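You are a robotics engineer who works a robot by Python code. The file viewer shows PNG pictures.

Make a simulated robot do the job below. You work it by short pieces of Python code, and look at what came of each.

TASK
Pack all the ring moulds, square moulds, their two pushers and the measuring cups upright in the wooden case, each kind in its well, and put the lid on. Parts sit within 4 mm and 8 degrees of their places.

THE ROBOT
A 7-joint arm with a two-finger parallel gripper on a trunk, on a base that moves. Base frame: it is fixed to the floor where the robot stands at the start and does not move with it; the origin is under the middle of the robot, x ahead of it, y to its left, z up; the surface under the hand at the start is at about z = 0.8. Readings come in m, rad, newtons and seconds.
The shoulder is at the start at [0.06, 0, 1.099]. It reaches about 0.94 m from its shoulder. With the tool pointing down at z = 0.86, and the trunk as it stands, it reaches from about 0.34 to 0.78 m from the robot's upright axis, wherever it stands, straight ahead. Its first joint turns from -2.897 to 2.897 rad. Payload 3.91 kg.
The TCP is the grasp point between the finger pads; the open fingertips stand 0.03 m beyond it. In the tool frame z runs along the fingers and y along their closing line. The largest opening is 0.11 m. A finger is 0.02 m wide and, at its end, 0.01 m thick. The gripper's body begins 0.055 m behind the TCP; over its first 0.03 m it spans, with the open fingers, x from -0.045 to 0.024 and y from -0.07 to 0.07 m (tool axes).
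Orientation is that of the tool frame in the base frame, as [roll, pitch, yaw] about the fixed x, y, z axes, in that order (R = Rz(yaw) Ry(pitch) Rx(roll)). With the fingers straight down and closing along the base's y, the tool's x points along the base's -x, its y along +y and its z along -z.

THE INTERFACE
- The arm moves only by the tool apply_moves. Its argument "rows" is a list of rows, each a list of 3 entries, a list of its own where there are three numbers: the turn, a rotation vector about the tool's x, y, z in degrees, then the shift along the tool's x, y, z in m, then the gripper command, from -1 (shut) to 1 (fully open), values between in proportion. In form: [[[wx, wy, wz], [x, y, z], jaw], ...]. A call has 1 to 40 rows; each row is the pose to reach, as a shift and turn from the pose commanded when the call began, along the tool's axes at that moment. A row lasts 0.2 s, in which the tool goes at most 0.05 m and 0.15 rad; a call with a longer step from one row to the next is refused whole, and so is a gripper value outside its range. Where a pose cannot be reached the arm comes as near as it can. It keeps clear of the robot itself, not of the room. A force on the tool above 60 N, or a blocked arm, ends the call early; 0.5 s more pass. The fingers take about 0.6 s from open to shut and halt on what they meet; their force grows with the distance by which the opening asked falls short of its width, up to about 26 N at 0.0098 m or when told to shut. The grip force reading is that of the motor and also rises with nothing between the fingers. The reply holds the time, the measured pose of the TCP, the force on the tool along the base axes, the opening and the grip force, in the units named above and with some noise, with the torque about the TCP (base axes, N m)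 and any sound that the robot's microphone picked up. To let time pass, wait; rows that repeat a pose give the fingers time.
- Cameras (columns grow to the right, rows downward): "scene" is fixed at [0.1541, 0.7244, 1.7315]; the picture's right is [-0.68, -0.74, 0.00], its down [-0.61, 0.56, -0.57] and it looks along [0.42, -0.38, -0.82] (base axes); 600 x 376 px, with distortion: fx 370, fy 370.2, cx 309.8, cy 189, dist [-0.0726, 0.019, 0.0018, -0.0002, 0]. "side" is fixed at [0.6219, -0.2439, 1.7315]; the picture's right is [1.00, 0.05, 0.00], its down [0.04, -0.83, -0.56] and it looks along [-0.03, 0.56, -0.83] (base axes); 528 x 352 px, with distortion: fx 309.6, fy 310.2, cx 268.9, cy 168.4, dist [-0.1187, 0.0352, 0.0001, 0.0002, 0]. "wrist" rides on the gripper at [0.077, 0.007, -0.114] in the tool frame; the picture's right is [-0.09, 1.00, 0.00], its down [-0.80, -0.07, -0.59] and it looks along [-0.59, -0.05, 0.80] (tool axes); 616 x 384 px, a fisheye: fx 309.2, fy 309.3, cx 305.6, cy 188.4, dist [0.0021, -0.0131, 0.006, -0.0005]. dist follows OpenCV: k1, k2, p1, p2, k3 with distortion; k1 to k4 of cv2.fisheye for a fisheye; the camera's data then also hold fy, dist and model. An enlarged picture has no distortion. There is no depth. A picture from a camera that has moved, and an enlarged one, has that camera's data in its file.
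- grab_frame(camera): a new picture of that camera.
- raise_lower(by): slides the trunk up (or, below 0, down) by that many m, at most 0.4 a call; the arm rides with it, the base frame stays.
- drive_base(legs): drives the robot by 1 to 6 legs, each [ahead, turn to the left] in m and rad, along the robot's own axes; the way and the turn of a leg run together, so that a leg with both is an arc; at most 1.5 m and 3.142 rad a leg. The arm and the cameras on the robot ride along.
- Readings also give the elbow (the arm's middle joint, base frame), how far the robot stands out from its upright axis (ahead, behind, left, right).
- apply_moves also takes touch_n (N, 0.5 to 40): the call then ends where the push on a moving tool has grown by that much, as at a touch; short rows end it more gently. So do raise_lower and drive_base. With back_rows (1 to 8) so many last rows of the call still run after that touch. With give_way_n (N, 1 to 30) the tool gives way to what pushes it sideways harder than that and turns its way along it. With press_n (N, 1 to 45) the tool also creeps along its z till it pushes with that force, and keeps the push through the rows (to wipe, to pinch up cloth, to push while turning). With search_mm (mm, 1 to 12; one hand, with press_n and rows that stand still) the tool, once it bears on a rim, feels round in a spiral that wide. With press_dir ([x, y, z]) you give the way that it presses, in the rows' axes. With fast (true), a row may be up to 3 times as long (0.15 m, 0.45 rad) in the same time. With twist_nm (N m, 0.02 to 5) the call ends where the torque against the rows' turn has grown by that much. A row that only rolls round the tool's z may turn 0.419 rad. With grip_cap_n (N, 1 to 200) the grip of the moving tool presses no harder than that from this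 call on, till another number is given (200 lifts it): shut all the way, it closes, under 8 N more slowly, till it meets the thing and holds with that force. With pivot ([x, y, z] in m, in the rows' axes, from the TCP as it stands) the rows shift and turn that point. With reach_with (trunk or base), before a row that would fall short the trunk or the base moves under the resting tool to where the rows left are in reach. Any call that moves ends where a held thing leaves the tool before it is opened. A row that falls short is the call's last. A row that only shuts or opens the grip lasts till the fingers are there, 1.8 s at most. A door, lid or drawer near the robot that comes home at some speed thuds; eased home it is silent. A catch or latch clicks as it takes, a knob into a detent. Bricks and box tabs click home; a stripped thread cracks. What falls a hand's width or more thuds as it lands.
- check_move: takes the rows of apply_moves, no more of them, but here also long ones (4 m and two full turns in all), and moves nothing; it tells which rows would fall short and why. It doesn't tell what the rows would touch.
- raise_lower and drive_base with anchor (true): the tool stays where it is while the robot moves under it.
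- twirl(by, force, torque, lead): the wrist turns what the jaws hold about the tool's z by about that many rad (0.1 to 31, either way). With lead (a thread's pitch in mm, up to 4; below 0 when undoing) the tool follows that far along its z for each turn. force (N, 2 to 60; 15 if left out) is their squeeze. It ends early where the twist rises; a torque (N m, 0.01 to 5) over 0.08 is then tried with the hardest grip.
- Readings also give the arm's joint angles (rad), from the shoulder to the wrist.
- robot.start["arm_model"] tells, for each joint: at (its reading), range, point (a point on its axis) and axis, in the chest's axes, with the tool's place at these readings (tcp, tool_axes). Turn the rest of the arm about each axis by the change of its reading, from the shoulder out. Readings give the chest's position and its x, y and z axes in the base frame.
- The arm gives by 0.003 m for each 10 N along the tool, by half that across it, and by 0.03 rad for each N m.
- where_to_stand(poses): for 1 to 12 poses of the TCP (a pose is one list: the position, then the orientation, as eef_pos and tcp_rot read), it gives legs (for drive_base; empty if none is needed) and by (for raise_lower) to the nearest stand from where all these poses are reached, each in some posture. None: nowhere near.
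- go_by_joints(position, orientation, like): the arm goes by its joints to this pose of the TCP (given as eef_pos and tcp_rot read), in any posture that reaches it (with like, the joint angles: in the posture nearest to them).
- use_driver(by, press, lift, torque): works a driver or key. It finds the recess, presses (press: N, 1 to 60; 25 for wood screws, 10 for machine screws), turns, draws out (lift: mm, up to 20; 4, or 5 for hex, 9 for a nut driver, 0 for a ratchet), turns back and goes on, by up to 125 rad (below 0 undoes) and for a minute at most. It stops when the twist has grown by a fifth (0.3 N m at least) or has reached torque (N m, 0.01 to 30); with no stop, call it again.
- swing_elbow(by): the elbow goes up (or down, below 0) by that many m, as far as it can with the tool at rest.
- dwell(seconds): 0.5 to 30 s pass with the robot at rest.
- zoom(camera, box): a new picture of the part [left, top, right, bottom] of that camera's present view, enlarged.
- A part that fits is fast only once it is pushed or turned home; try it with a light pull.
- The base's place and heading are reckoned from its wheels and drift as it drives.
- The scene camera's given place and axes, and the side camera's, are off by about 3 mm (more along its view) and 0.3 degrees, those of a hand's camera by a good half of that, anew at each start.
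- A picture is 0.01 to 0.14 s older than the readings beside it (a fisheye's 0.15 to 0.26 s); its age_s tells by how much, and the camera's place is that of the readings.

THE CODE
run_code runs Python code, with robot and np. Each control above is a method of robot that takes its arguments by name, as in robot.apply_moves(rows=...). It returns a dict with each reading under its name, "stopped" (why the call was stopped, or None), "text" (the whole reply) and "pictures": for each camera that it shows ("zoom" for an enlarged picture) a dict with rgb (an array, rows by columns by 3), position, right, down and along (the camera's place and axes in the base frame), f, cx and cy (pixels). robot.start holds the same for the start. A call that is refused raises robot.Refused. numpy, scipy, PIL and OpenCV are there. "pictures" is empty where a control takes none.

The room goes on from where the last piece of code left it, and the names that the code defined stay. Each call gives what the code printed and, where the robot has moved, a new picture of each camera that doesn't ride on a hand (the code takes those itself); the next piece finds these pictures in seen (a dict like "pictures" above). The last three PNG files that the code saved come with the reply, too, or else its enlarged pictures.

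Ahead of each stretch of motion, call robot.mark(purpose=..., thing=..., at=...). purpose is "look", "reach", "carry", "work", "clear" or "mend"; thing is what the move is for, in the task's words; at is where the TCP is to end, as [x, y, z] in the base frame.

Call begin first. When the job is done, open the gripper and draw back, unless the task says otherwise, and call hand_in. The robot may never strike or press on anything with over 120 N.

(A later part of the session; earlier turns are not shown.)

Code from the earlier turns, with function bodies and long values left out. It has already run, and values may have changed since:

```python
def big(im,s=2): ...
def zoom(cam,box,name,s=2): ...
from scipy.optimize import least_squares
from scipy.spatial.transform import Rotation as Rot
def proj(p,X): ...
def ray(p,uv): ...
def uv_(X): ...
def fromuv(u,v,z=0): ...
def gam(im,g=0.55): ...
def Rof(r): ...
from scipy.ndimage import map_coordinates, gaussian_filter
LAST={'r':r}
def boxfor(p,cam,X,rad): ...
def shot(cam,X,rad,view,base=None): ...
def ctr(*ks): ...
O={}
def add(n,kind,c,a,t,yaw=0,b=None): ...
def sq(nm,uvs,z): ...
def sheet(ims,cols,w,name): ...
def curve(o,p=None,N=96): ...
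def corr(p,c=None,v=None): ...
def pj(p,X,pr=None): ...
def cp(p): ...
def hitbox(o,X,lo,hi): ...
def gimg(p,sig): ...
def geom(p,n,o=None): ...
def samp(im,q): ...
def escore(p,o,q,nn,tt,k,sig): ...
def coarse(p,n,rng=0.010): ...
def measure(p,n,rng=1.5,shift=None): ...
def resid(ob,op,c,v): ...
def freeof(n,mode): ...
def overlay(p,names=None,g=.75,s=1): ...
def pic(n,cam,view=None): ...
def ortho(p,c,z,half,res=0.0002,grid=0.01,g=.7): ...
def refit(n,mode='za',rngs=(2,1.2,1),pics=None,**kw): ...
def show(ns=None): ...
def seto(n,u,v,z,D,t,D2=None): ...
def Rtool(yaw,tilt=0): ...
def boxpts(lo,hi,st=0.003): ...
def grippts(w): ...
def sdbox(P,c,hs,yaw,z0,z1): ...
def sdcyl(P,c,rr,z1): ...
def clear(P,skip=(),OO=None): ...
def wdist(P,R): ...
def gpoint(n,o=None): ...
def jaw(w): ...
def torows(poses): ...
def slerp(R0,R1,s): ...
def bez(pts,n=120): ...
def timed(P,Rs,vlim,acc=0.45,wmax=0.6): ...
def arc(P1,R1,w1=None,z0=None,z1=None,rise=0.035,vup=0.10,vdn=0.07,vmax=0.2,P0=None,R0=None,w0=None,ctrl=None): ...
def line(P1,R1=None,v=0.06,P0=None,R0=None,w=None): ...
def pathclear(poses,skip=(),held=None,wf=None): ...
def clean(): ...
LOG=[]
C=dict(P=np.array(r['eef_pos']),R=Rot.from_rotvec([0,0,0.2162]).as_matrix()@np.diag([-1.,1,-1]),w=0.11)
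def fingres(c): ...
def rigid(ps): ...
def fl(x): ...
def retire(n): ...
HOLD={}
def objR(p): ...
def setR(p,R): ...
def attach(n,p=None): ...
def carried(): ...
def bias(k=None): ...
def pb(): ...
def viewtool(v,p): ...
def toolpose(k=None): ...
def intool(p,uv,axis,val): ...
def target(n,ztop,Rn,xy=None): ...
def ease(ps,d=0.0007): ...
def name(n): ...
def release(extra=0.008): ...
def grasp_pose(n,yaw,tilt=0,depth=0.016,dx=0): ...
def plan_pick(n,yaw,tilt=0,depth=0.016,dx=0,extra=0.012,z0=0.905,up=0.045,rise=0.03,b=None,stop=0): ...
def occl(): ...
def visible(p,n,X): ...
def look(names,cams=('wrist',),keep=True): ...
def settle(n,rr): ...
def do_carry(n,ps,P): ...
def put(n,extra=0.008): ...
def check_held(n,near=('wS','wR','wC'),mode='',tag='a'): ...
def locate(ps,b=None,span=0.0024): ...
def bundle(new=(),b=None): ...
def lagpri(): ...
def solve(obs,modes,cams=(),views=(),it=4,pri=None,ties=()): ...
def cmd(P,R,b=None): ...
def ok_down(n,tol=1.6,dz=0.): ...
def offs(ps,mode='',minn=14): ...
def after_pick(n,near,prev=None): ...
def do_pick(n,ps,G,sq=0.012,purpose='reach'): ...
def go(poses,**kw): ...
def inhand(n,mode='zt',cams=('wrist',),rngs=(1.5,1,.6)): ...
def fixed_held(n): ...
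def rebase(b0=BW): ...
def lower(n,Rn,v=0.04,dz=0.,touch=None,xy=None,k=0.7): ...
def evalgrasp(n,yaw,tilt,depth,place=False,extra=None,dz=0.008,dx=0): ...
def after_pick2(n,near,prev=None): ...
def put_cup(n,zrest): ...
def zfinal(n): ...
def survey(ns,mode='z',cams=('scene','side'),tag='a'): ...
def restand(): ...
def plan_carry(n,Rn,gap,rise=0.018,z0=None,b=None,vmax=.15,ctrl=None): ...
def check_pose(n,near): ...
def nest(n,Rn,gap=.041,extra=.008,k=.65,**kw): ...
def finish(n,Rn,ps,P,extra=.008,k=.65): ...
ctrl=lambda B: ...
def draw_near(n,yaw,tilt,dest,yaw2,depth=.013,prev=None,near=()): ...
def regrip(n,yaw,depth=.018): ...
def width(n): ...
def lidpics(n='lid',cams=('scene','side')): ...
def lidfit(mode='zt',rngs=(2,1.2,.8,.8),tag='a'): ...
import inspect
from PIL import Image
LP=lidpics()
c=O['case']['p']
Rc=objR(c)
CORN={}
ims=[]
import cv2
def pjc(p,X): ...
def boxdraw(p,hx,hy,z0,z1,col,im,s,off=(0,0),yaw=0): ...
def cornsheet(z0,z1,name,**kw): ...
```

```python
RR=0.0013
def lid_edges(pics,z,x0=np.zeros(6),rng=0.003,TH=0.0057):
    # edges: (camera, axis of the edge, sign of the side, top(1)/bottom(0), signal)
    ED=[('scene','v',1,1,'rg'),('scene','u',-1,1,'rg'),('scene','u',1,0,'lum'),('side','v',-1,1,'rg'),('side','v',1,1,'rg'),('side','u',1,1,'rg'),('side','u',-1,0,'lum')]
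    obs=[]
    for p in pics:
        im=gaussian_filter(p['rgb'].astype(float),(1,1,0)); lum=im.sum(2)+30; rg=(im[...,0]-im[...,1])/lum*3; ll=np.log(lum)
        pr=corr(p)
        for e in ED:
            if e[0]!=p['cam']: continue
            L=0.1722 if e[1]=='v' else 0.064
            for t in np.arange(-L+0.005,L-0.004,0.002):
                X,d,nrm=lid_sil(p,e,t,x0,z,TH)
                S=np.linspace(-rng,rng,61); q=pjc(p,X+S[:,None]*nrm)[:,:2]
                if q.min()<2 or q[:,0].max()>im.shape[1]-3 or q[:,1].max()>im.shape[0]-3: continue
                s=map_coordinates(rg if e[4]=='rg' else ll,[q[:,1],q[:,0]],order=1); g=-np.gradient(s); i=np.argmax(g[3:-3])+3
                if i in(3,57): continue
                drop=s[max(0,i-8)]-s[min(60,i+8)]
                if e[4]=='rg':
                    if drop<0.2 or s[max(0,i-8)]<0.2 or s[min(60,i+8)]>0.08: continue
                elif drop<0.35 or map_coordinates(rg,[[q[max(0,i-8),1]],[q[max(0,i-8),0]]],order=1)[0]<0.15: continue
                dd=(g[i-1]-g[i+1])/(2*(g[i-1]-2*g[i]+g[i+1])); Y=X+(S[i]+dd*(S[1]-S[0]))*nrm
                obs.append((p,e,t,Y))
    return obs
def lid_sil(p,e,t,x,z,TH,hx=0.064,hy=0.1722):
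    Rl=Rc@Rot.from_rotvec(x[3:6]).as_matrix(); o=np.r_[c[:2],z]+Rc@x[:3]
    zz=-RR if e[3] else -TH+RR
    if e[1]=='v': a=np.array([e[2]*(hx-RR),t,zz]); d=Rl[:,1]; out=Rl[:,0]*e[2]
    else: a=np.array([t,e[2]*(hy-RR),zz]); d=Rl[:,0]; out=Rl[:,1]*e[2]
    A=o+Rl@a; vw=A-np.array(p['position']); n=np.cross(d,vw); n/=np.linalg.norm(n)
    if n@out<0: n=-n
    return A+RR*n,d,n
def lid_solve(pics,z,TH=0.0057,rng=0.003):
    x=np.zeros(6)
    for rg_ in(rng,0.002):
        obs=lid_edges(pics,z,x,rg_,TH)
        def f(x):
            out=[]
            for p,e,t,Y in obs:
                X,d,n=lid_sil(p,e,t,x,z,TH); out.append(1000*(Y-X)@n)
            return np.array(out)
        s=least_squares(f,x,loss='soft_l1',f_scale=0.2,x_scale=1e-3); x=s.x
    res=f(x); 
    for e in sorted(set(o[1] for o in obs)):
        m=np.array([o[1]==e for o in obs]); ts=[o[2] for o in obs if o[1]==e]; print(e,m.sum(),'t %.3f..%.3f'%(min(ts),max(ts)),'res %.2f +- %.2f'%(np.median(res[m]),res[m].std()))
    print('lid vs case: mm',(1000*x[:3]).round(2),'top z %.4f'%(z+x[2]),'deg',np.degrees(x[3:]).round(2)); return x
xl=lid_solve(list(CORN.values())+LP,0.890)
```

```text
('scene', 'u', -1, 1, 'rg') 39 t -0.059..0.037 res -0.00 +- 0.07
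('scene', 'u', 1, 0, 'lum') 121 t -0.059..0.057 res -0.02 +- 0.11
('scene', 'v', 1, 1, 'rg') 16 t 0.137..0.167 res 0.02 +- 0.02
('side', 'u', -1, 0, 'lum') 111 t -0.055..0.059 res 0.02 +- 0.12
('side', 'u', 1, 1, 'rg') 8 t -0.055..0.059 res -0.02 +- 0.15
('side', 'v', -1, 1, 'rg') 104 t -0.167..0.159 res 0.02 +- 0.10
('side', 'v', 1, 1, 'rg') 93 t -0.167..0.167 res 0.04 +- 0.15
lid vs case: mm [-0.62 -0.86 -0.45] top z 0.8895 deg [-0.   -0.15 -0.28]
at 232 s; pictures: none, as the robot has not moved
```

```python
Lc=np.r_[c[:2],0.890]+Rc@xl[:3]
dR=Rot.from_rotvec(-Rc@xl[3:]).as_matrix()
Pc=Lc+dR@(C['P']-Lc)-Rc@np.array([xl[0],xl[1],0]); Rn=dR@C['R']; Ph=C['P'].copy(); Rh=C['R'].copy()
print('shift',(1000*uv_(Pc-Ph)).round(2))
dz=[0.0015,0.003,0.005,0.007,0.009,0.011,0.0125,0.014,0.0155,0.017]
ps=[(Pc-np.array([0,0,d]),Rn,C['w']) for d in dz]
robot.mark(purpose='carry',thing='lid',at=fl(Pc-np.array([0,0,0.0124])))
r=go(ps,touch_n=5)
print(r['text'][:900]); print('went down mm %.1f'%(1000*(Ph[2]-r['eef_pos'][2])))
def corners():
    for cam,su,sv in list(CORN):
        X=c[:3]+Rc@np.array([su*0.064,sv*0.1722,0.004]); CORN[(cam,su,sv)]=shot(cam,X,0.03,cam)
corners(); cornsheet(0.8714,0.8771,'corn')
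```

```text
shift [0.71 0.84 0.01]
STOPPED stopped in row 10: the force on the tool changed by as much as was asked; the commanded pose now lies on the row's line, as far along as the tool got
clock: 234.3
eef_pos: [0.5483, 0.3221, 0.9111]
tcp_rot: [3.138, -0.003, -2.941]
ft_force: [-1.0, 0.1, -1.7]
wrist_torque: [0.19, 0.07, -0.01]
grip_width: 0.0291
grasp_force: 25.8
joint angles: [-0.094, 0.668, -0.262, 1.85, 0.267, 0.661, -0.311]
elbow: [0.3049, 0.3377, 1.3745]
joints allow a turn about the tool's z of: [4.014, -3.84]
trunk travel left (down, up): [-0.542, 0.068]
robot x, y, heading: [-0.0092, 0.2525, 0.216]
stands out: [0.614, 0.252, 0.267, 0.258]
chest position: [-0.0065, 0.2532, 1.096]
chest axes: [[0.9768, 0.2141, -0.0002], [-0.2141, 0.9768, 0.0], [0.0002, 0.0001, 1.0]]
stopped in row 10: the force on the tool changed by as much as was asked; the commanded pose now lies on the row's line, as far along as the tool got
t=234.3 rows 10 at [0.6021 0.2046 0.9111] err mm [1.1 0.4 4.6] mrad [ 3.5  0.3 -2.5] F [-1.0, 0.1, -1.7] w 0.0291 gf 25.8 chest z 1.096 ["joints allow a turn about the tool's z of: [4.014, -3.84]", "stopped in row 10: the force on the tool changed by as much as was asked; the commanded pose now lies on the row's line, as far along as the tool got"]
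clock: 234.3
eef_pos: [0.5483, 0.3221, 0.9111]
tcp_rot: [3.138, -0.003, -2.941]
ft_force: [-1.0, 0.1, -1.7]
wrist_torque: [0.19, 0.07, -0.01]
grip_width: 0.0291
grasp_force: 25.8
joint angles: [-0.094, 0.668, -0.262, 1.85, 0.267, 0.661, -0.311]
elbow: [0.3049, 0.3377, 1.3745]
joints allow a turn about the tool's z of: [4.014, -3.84]
trunk travel left (down, up): [-0.542, 0.068]
robot x, y, heading: [-0.0092, 0.2525, 0.216]
stands out: [0.614, 0.252, 0.267, 0.258]
chest position: [-0.0065, 0.2532, 1.096]
chest axes: [[0.9768, 0.2141, -0.0002], [-0.2141, 0.9768, 0.0], [0.0002, 0.0001, 1.0]]
stopped in row 10: the force on the tool changed by as much as was asked; the commanded pose now lies on the row's line, as far along as the tool got
went down mm 12.4
at 234 s; pictures: scene, side, corn.png
```

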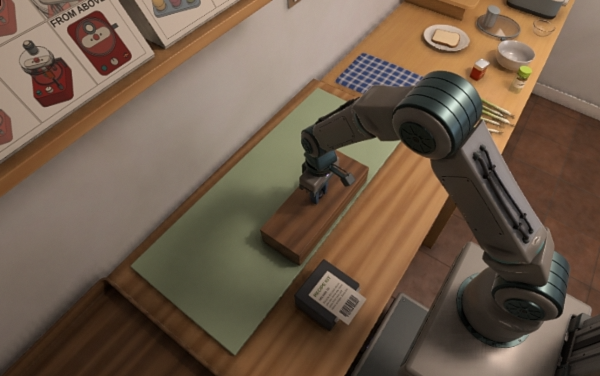

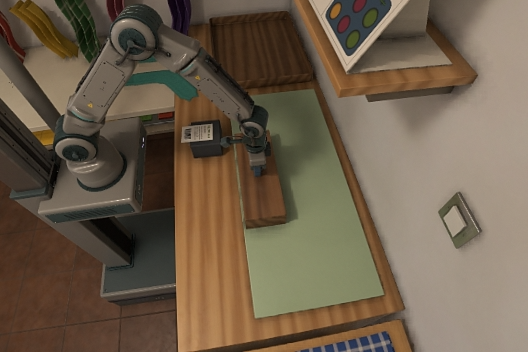

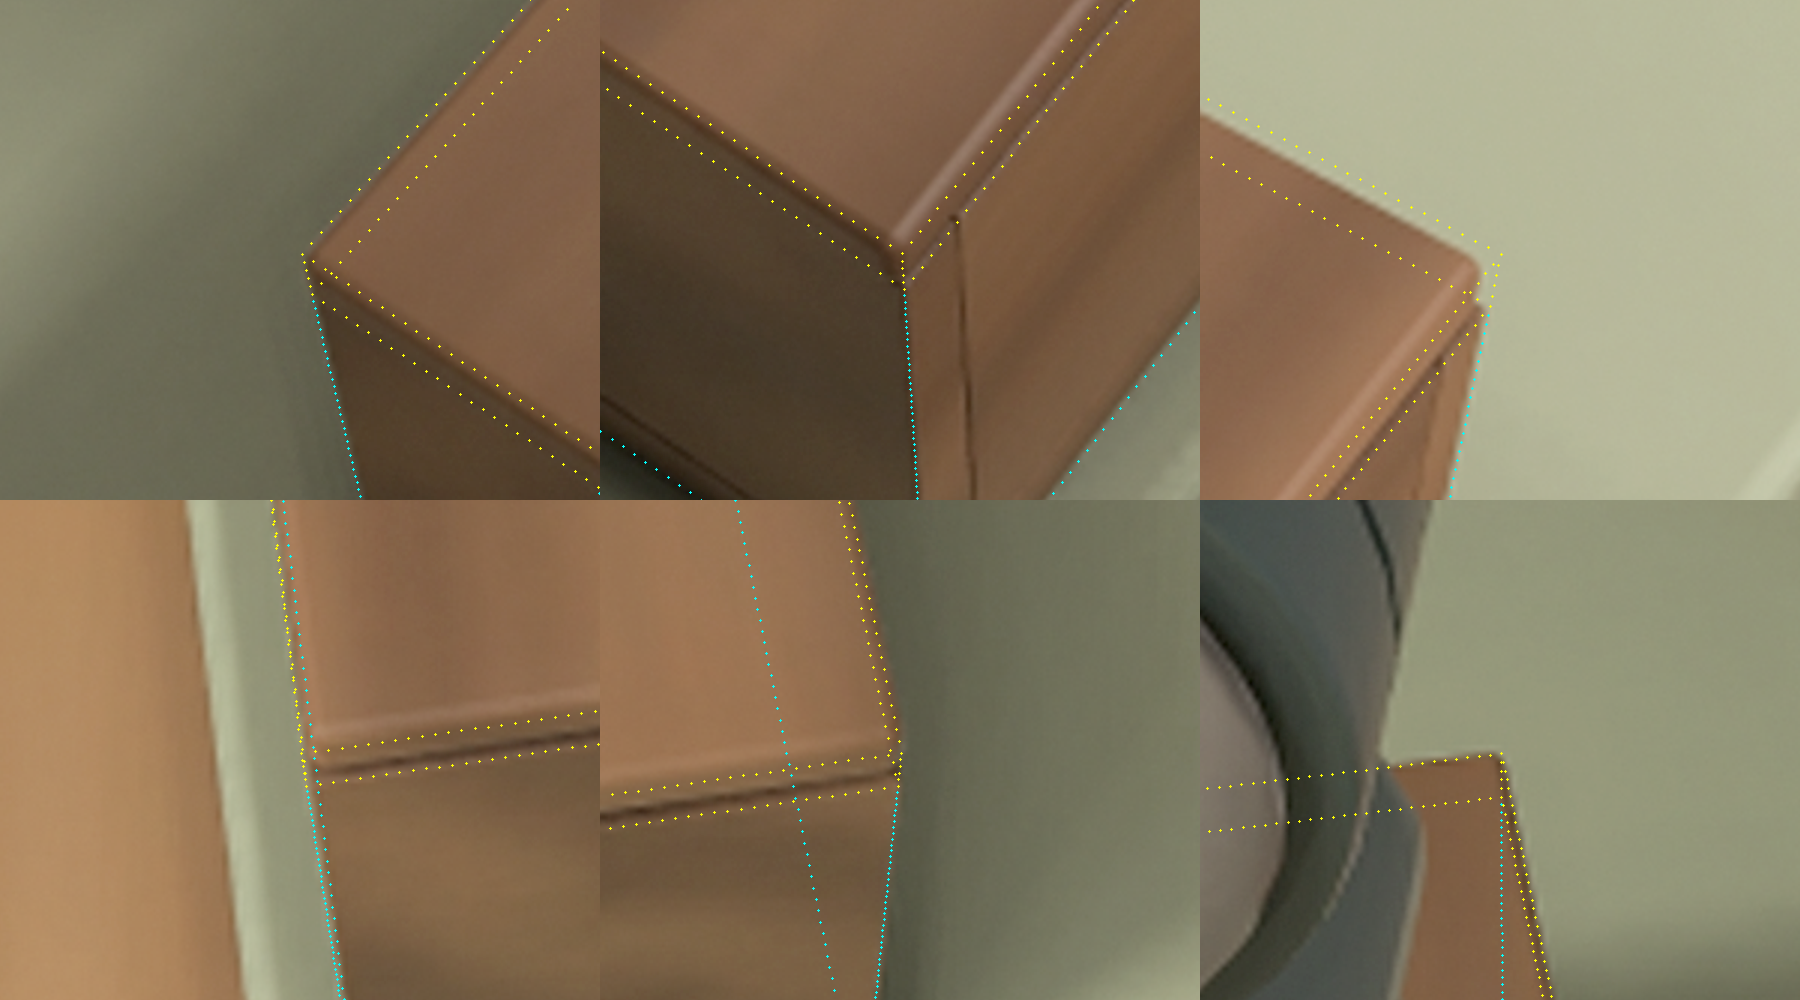

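```python
robot.mark(purpose='work',thing='lid',at=fl(C['P']))
r=robot.apply_moves(rows=[[[0,0,0],[0,0,0],jaw(C['w'])]]*4,press_n=10)
print(r['text']); LAST['r']=r
C['P']=np.array(r['eef_pos']); C['R']=Rof(r); LOG.append(dict(r={k:v for k,v in r.items() if k!='pictures'},P=C['P'].copy(),R=C['R'].copy(),w=C['w']))
corners(); LP=lidpics(); cornsheet(0.8714,0.8771,'corn')
xl=lid_solve(list(CORN.values())+LP,0.8771)
```

```text
clock: 235.3
eef_pos: [0.5483, 0.3222, 0.9111]
tcp_rot: [3.138, -0.001, -2.941]
ft_force: [-2.0, -0.7, 6.5]
mean force: [-1.01, -0.09, 5.54]
wrist_torque: [0.03, 0.07, -0.02]
grip_width: 0.0291
grasp_force: 26.5
joint angles: [-0.094, 0.67, -0.262, 1.848, 0.267, 0.66, -0.311]
elbow: [0.3049, 0.3377, 1.3745]
joints allow a turn about the tool's z of: [4.014, -3.84]
trunk travel left (down, up): [-0.542, 0.068]
robot x, y, heading: [-0.0092, 0.2525, 0.216]
stands out: [0.613, 0.252, 0.267, 0.258]
chest position: [-0.0082, 0.2531, 1.0962]
chest axes: [[0.9768, 0.2141, 0.0005], [-0.2141, 0.9768, -0.0001], [-0.0005, 0.0, 1.0]]
('scene', 'u', -1, 1, 'rg') 36 t -0.059..0.011 res -0.03 +- 0.08
('scene', 'u', 1, 0, 'lum') 49 t -0.059..0.011 res -0.04 +- 0.12
('scene', 'v', 1, 1, 'rg') 21 t 0.127..0.167 res -0.33 +- 0.05
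('side', 'u', 1, 1, 'rg') 14 t -0.057..0.059 res 0.07 +- 0.06
('side', 'v', -1, 1, 'rg') 133 t -0.167..0.157 res 0.06 +- 0.18
('side', 'v', 1, 1, 'rg') 75 t -0.167..0.167 res 0.41 +- 0.28
lid vs case: mm [ 0.23 -0.78 -0.22] top z 0.8769 deg [0.66 0.15 0.12]
at 235 s; pictures: scene, side, corn.png
```

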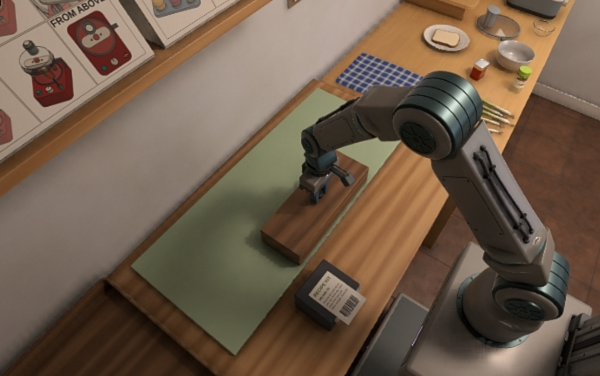

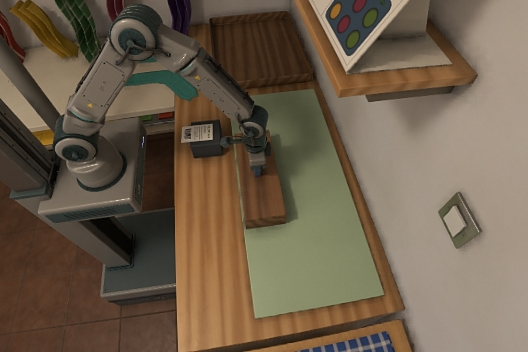

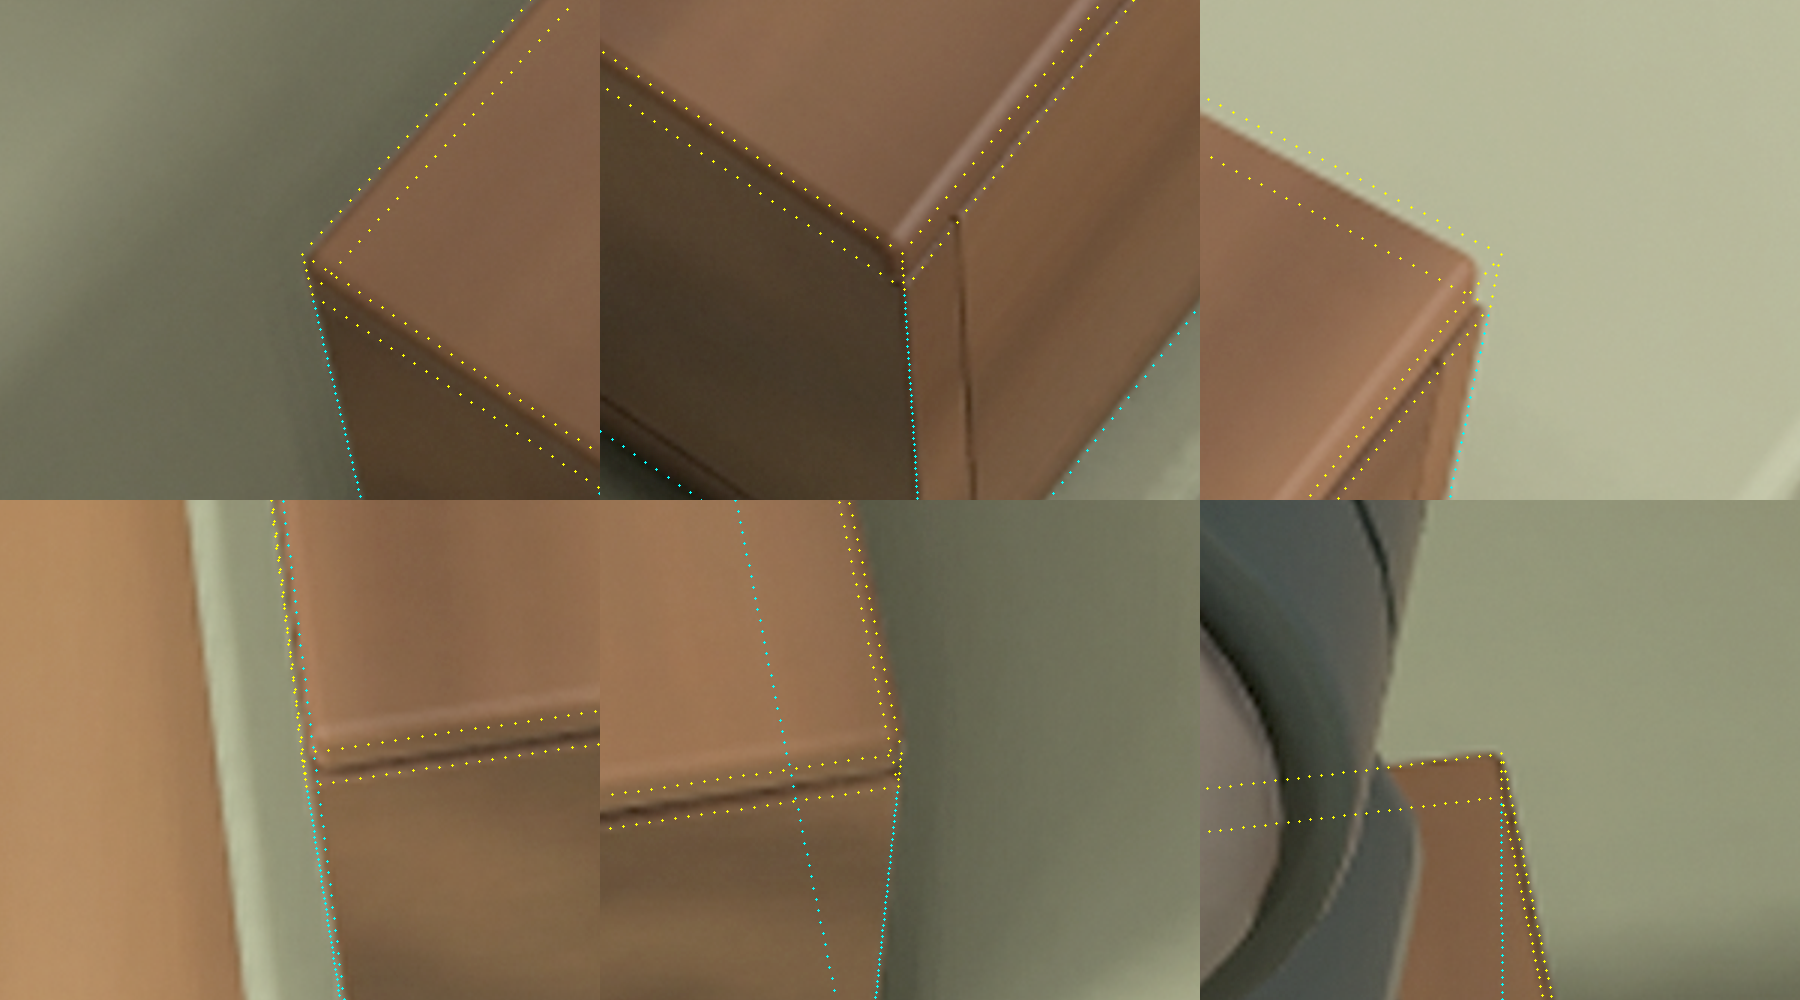

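```python
Pend=fromuv(0.52,0.205,1.04)
robot.mark(purpose='clear',thing='lid',at=fl(Pend))
Pa=C['P']+np.array([0,0,0.0015]); Rk=C['R'].copy()
first=[(Pa,Rk,0.045),(Pa+np.array([0,0,0.001]),Rk,0.06)]
B=bez([first[-1][0],first[-1][0]+np.array([0,0,0.085]),Pend],200); B=np.array(B)
s=np.r_[0,np.cumsum(np.linalg.norm(np.diff(B,axis=0),axis=1))]; N=8
tt=np.linspace(0,1,N+1)[1:]; ss=(3*tt**2-2*tt**3)*s[-1]
rest=[(np.array([np.interp(x,s,B[:,i]) for i in range(3)]),Rk,min(0.11,0.06+0.015*(k+1))) for k,x in enumerate(ss)]
ps=first+rest
for P,R,w in ps: print(uv_(P).round(4),round(w,3))
r=go(ps); HOLD.clear()
corners(); LP=lidpics(); cornsheet(0.8714,0.8771,'corn')
xl=lid_solve(list(CORN.values())+LP,0.8771)
zoom('side',[190,90,370,240],'z1',2); zoom('scene',[235,130,405,280],'z2',2)
```

```text
[0.6021 0.2047 0.9126] 0.045
[0.6021 0.2047 0.9136] 0.06
[0.602  0.2047 0.9205] 0.075
[0.6002 0.2047 0.9385] 0.09
[0.5938 0.2048 0.9632] 0.105
[0.5805 0.2048 0.9893] 0.11
[0.5616 0.2049 1.0115] 0.11
[0.5415 0.2049 1.0274] 0.11
[0.5261 0.205  1.0368] 0.11
[0.52  0.205 1.04 ] 0.11
STOPPED stopped in row 3: the force on the tool passed its limit at 73 N (the readings are from after the stop); the commanded pose is now the measured one
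clock: 236.2
eef_pos: [0.5481, 0.3227, 0.9099]
tcp_rot: [3.14, -0.001, -2.941]
ft_force: [0.2, -0.4, 0.5]
wrist_torque: [0.02, -0.02, -0.02]
grip_width: 0.0606
grasp_force: 0.0
joint angles: [-0.094, 0.672, -0.26, 1.85, 0.267, 0.654, -0.311]
elbow: [0.305, 0.3404, 1.3709]
joints allow a turn about the tool's z of: [4.014, -3.84]
trunk travel left (down, up): [-0.541, 0.069]
robot x, y, heading: [-0.0092, 0.2525, 0.216]
stands out: [0.614, 0.252, 0.267, 0.258]
chest position: [-0.008, 0.2539, 1.0971]
chest axes: [[0.9768, 0.2141, 0.0], [-0.2141, 0.9768, -0.0001], [0.0, 0.0001, 1.0]]
stops so far: 1, the hardest at 73 N
stopped in row 3: the force on the tool passed its limit at 73 N (the readings are from after the stop); the commanded pose is now the measured one
t=236.2 rows 10 at [0.602  0.2053 0.9099] err mm [  82.     0.3 -130.1] mrad [-2.  0.  0.] F [0.2, -0.4, 0.5] w 0.0606 gf 0.0 chest z 1.0971 ["joints allow a turn about the tool's z of: [4.014, -3.84]", 'stops so far: 1, the hardest at 73 N', 'stopped in row 3: the force on the tool passed its limit at 73 N (the readings are from after the stop); the commanded pose is now the measured one']
Traceback (most recent call last):
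  File "code106", line 11, in <module>
    r=go(ps); HOLD.clear()
  File "code52", line 11, in go
    if not kw.get('touch_n'): raise RuntimeError('stopped')
                              ^^^^^^^^^^^^^^^^^^^^^^^^^^^^^
RuntimeError: stopped
at 236 s; hardest force stop 73 N; pictures: scene, side
```

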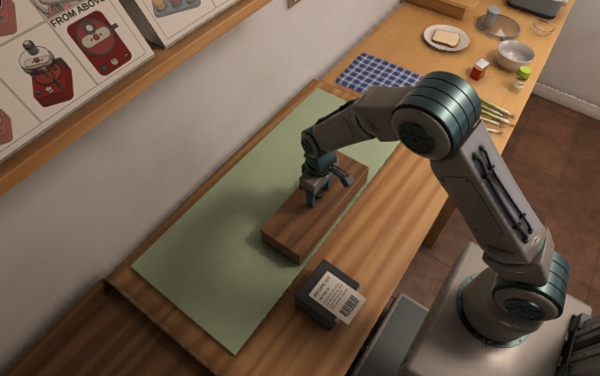

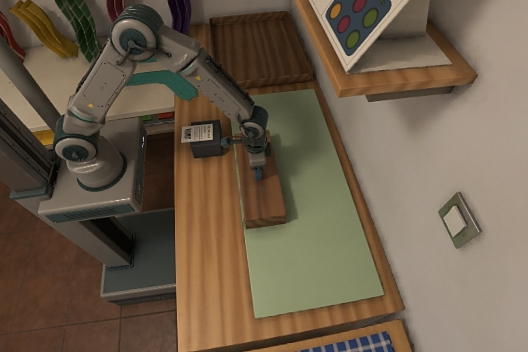

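```python
HOLD.clear()
corners(); cornsheet(0.8714,0.8771,'corn')
a=shot('scene',C['P']-np.array([0,0,0.02]),0.04,'scene'); b=shot('side',C['P']-np.array([0,0,0.02]),0.04,'side')
sheet([gam(a['rgb'],0.7),gam(b['rgb'],0.7)],2,900,'fing')
wb=robot.grab_frame(camera='wrist')['pictures']['wrist']; big(wb['rgb'],2).save('w.png')
print(C, uv_(C['P']))
```

```text
{'P': array([0.5481, 0.3227, 0.9099]), 'R': array([[-0.9799, -0.1992, -0.0013],
       [-0.1993,  0.9799,  0.0014],
       [ 0.001 ,  0.0016, -1.    ]]), 'w': 0.11} [0.602  0.2053 0.9099]
at 236 s; pictures: corn.png, fing.png, w.png
```

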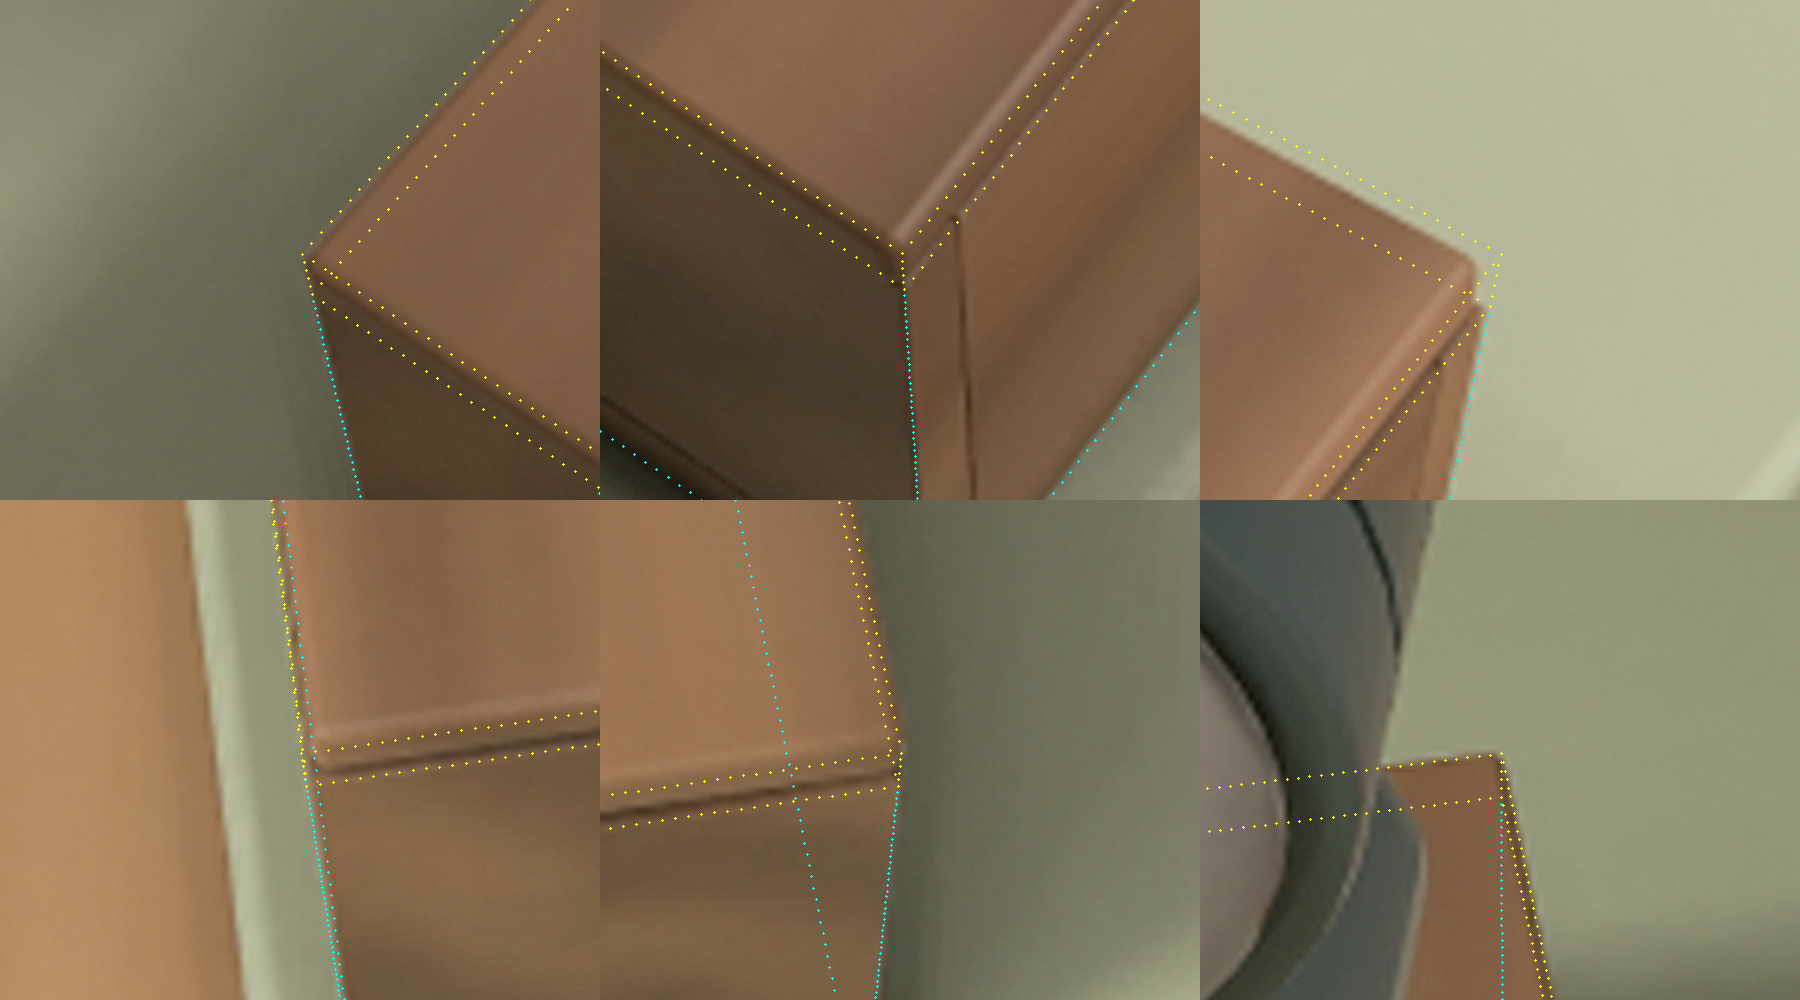

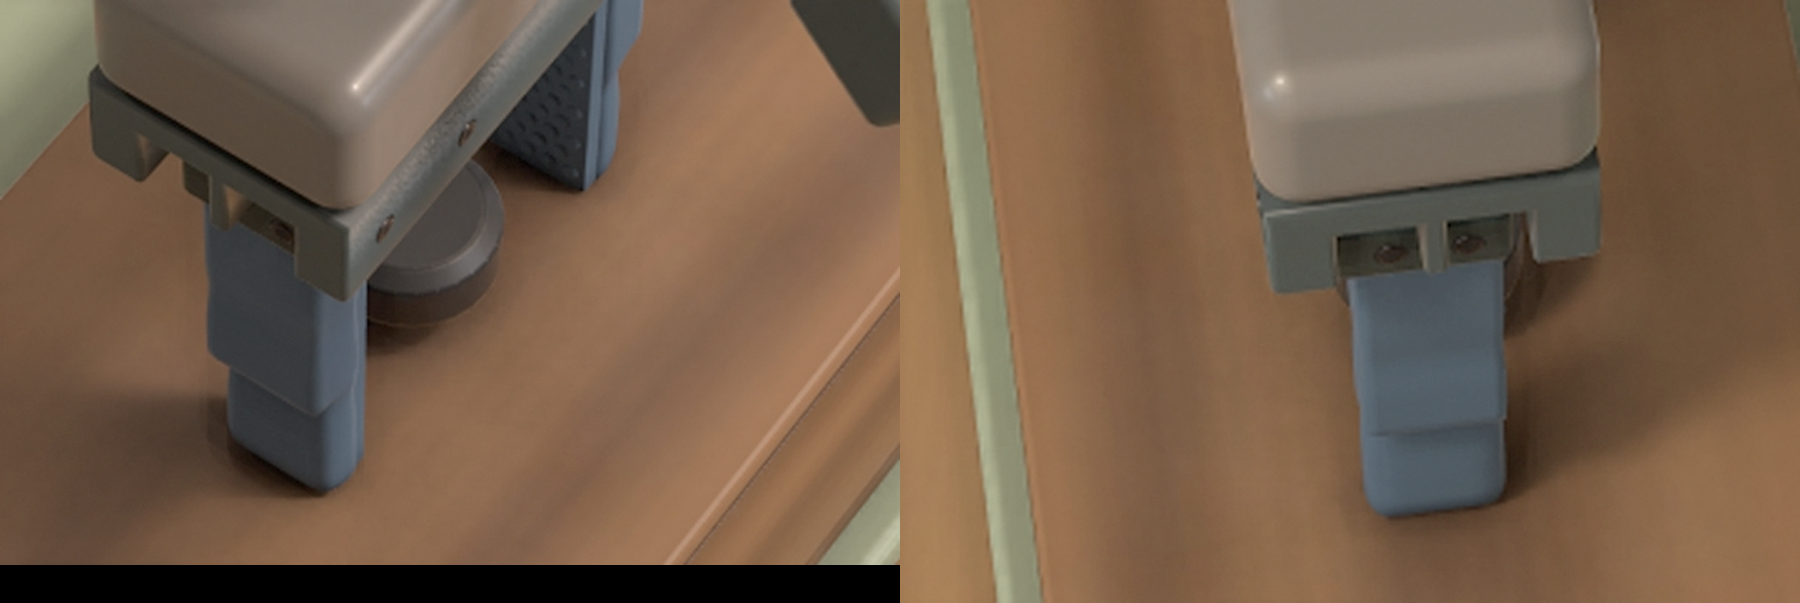

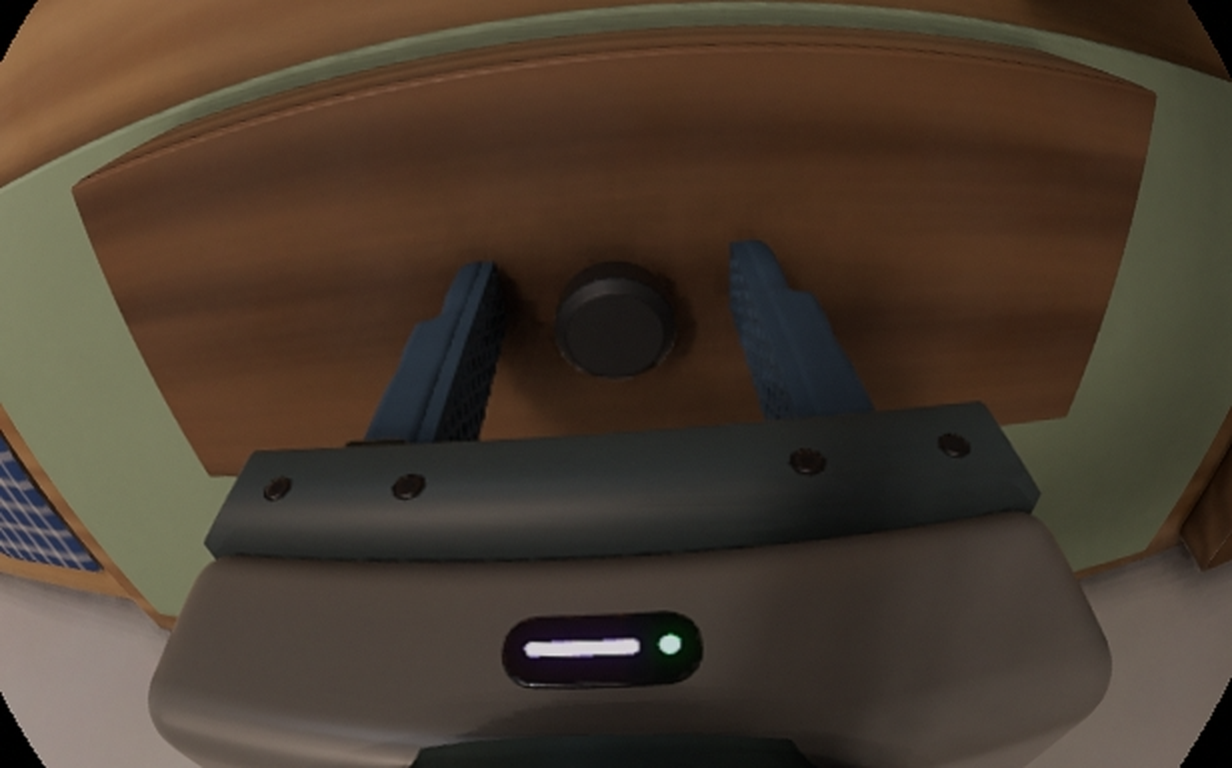

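```python
robot.mark(purpose='clear',thing='lid',at=fl(Pend))
Rk=C['R'].copy(); Pa=C['P'].copy()
B=np.array(bez([Pa,Pa+np.array([0,0,0.09]),Pend],200))
s=np.r_[0,np.cumsum(np.linalg.norm(np.diff(B,axis=0),axis=1))]; N=8
tt=np.linspace(0,1,N+1)[1:]; ss=(3*tt**2-2*tt**3)*s[-1]
ws=[0.061,0.061,0.08,0.10,0.11,0.11,0.11,0.11]
ps=[(np.array([np.interp(x,s,B[:,i]) for i in range(3)]),Rk,w) for x,w in zip(ss,ws)]
r=go(ps)
corners(); LP=lidpics(); cornsheet(0.8714,0.8771,'corn')
xl=lid_solve(list(CORN.values())+LP,0.8771)
zoom('side',[190,90,370,240],'z1',2); zoom('scene',[235,130,405,280],'z2',2)
```

```text
t=238.3 rows 8 at [0.5193 0.2046 1.0406] err mm [-0.7 -0.4  0.6] mrad [-3.2 -2.   2. ] F [1.0, -0.4, -0.2] w 0.1101 gf 0.0 chest z 1.0971 ["joints allow a turn about the tool's z of: [4.189, -2.967]", 'stops so far: 1, the hardest at 73 N']
('scene', 'u', 1, 0, 'lum') 43 t -0.059..0.005 res -0.15 +- 0.16
('scene', 'v', 1, 1, 'rg') 44 t -0.157..0.167 res -0.40 +- 0.23
('side', 'u', -1, 0, 'lum') 24 t -0.045..0.053 res -0.18 +- 0.13
('side', 'u', 1, 1, 'rg') 66 t -0.059..0.059 res 0.04 +- 0.20
('side', 'v', -1, 1, 'rg') 150 t -0.167..0.151 res -0.05 +- 0.13
('side', 'v', 1, 1, 'rg') 83 t -0.167..0.167 res 0.03 +- 0.18
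lid vs case: mm [ 0.19 -0.63  2.3 ] top z 0.8794 deg [-0.25  0.54  0.08]
at 238 s; pictures: scene, side, corn.png, z1.png, z2.png
```

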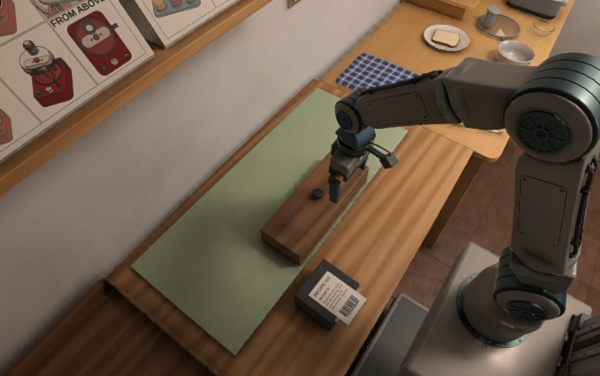

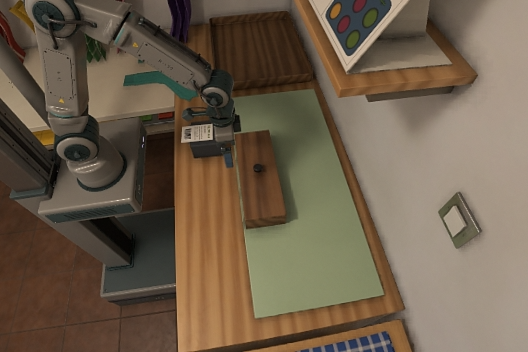

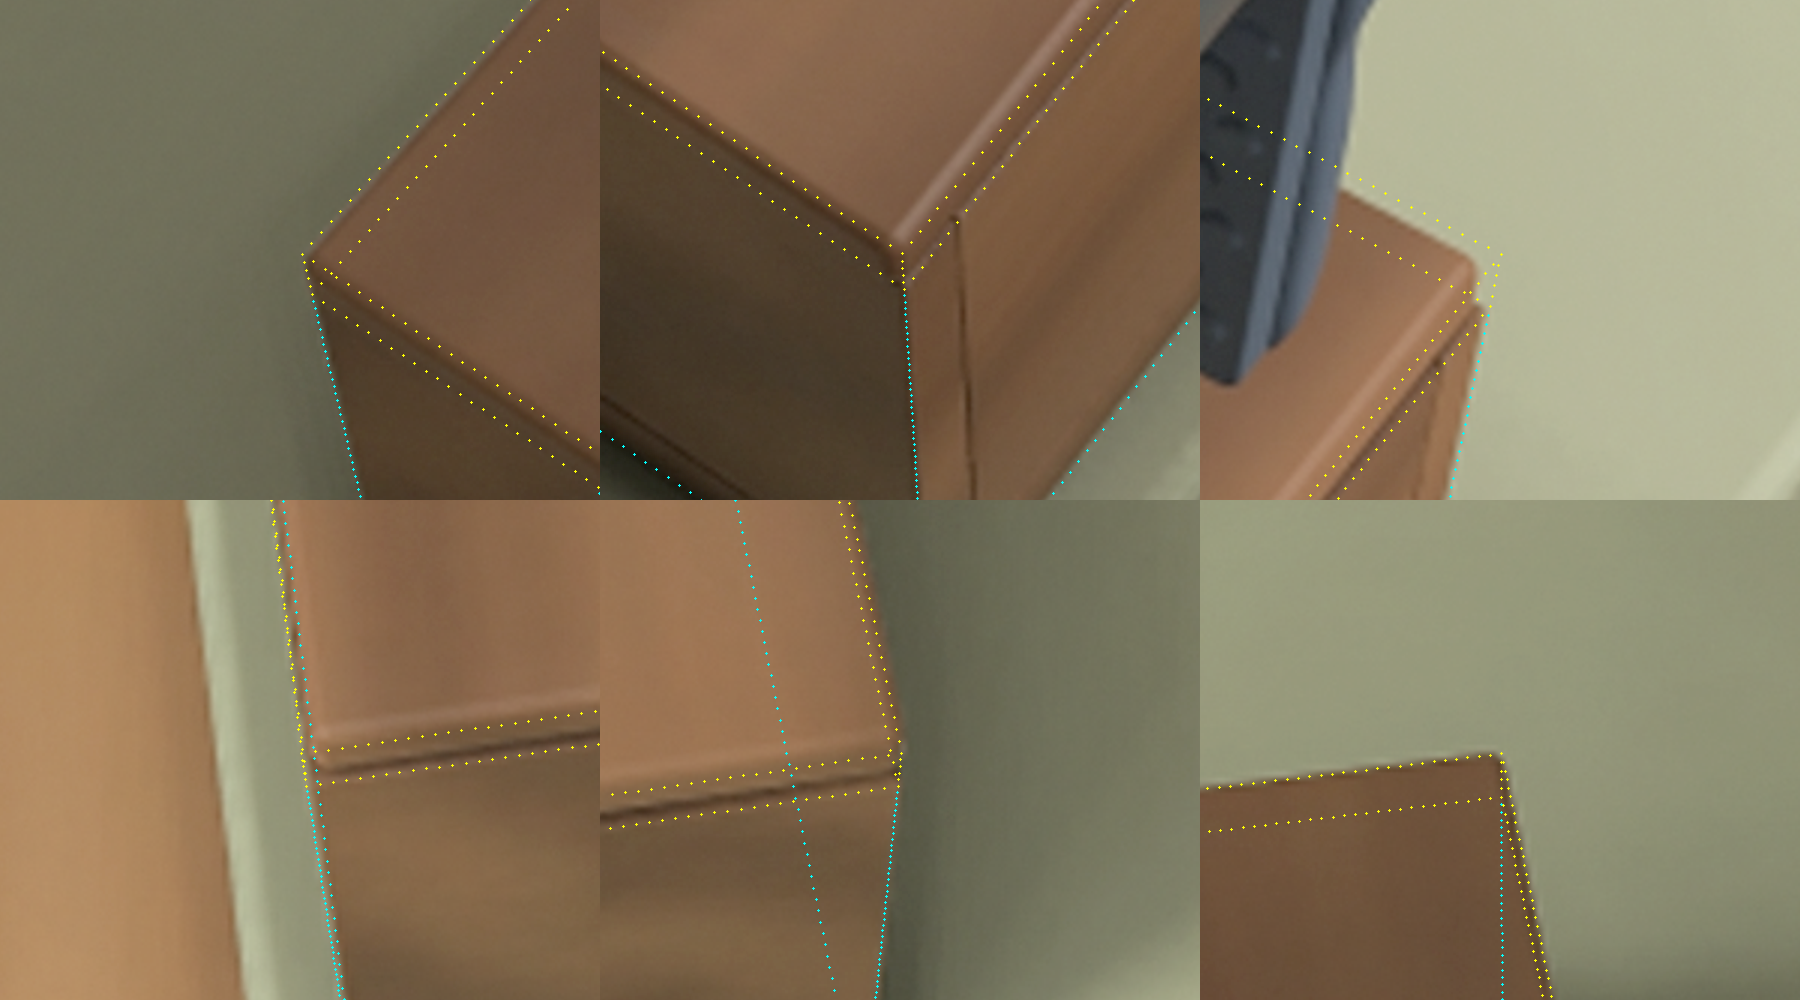

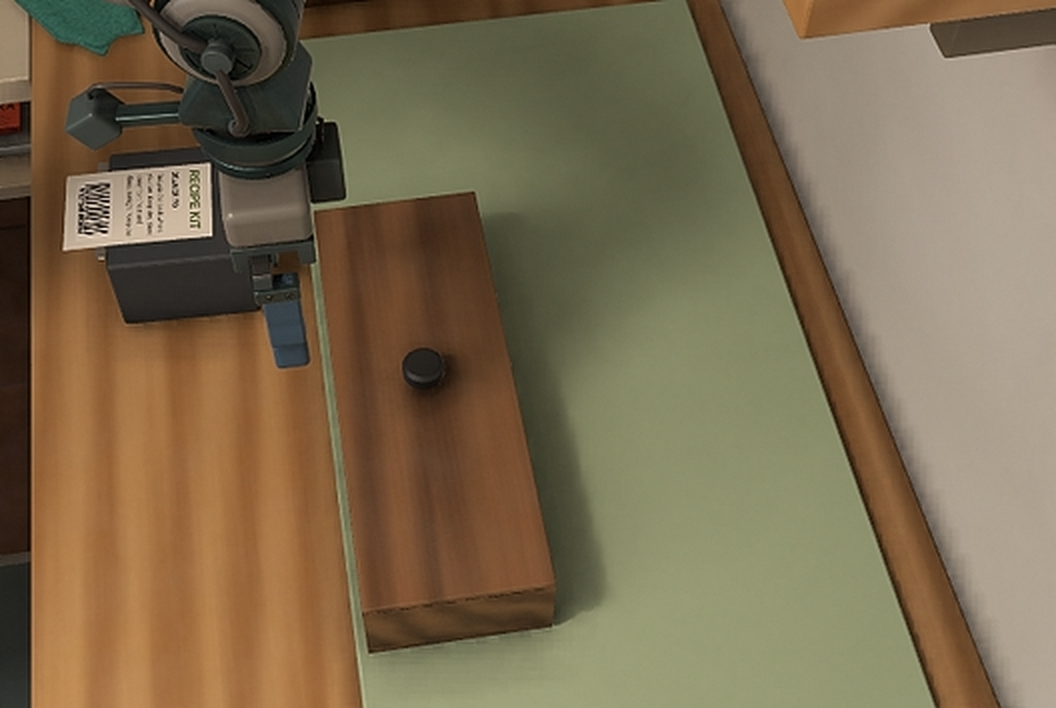

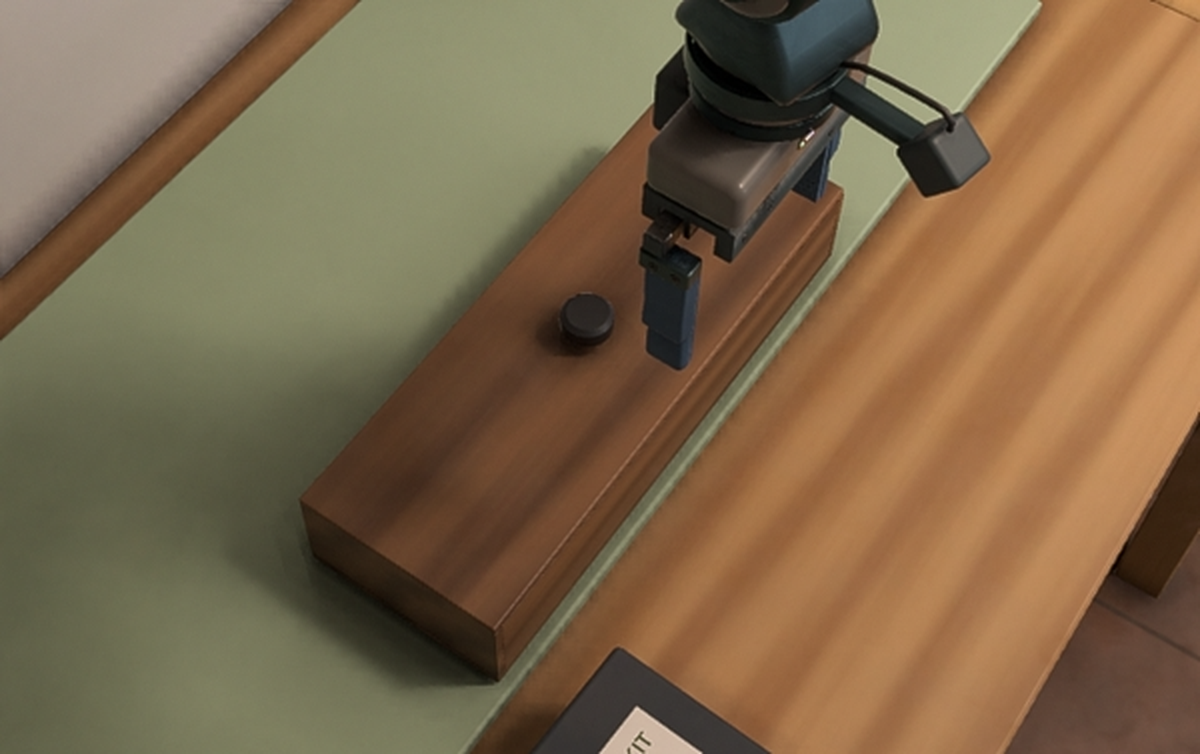

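Request:
hand_in()

```text
Handed in.
```

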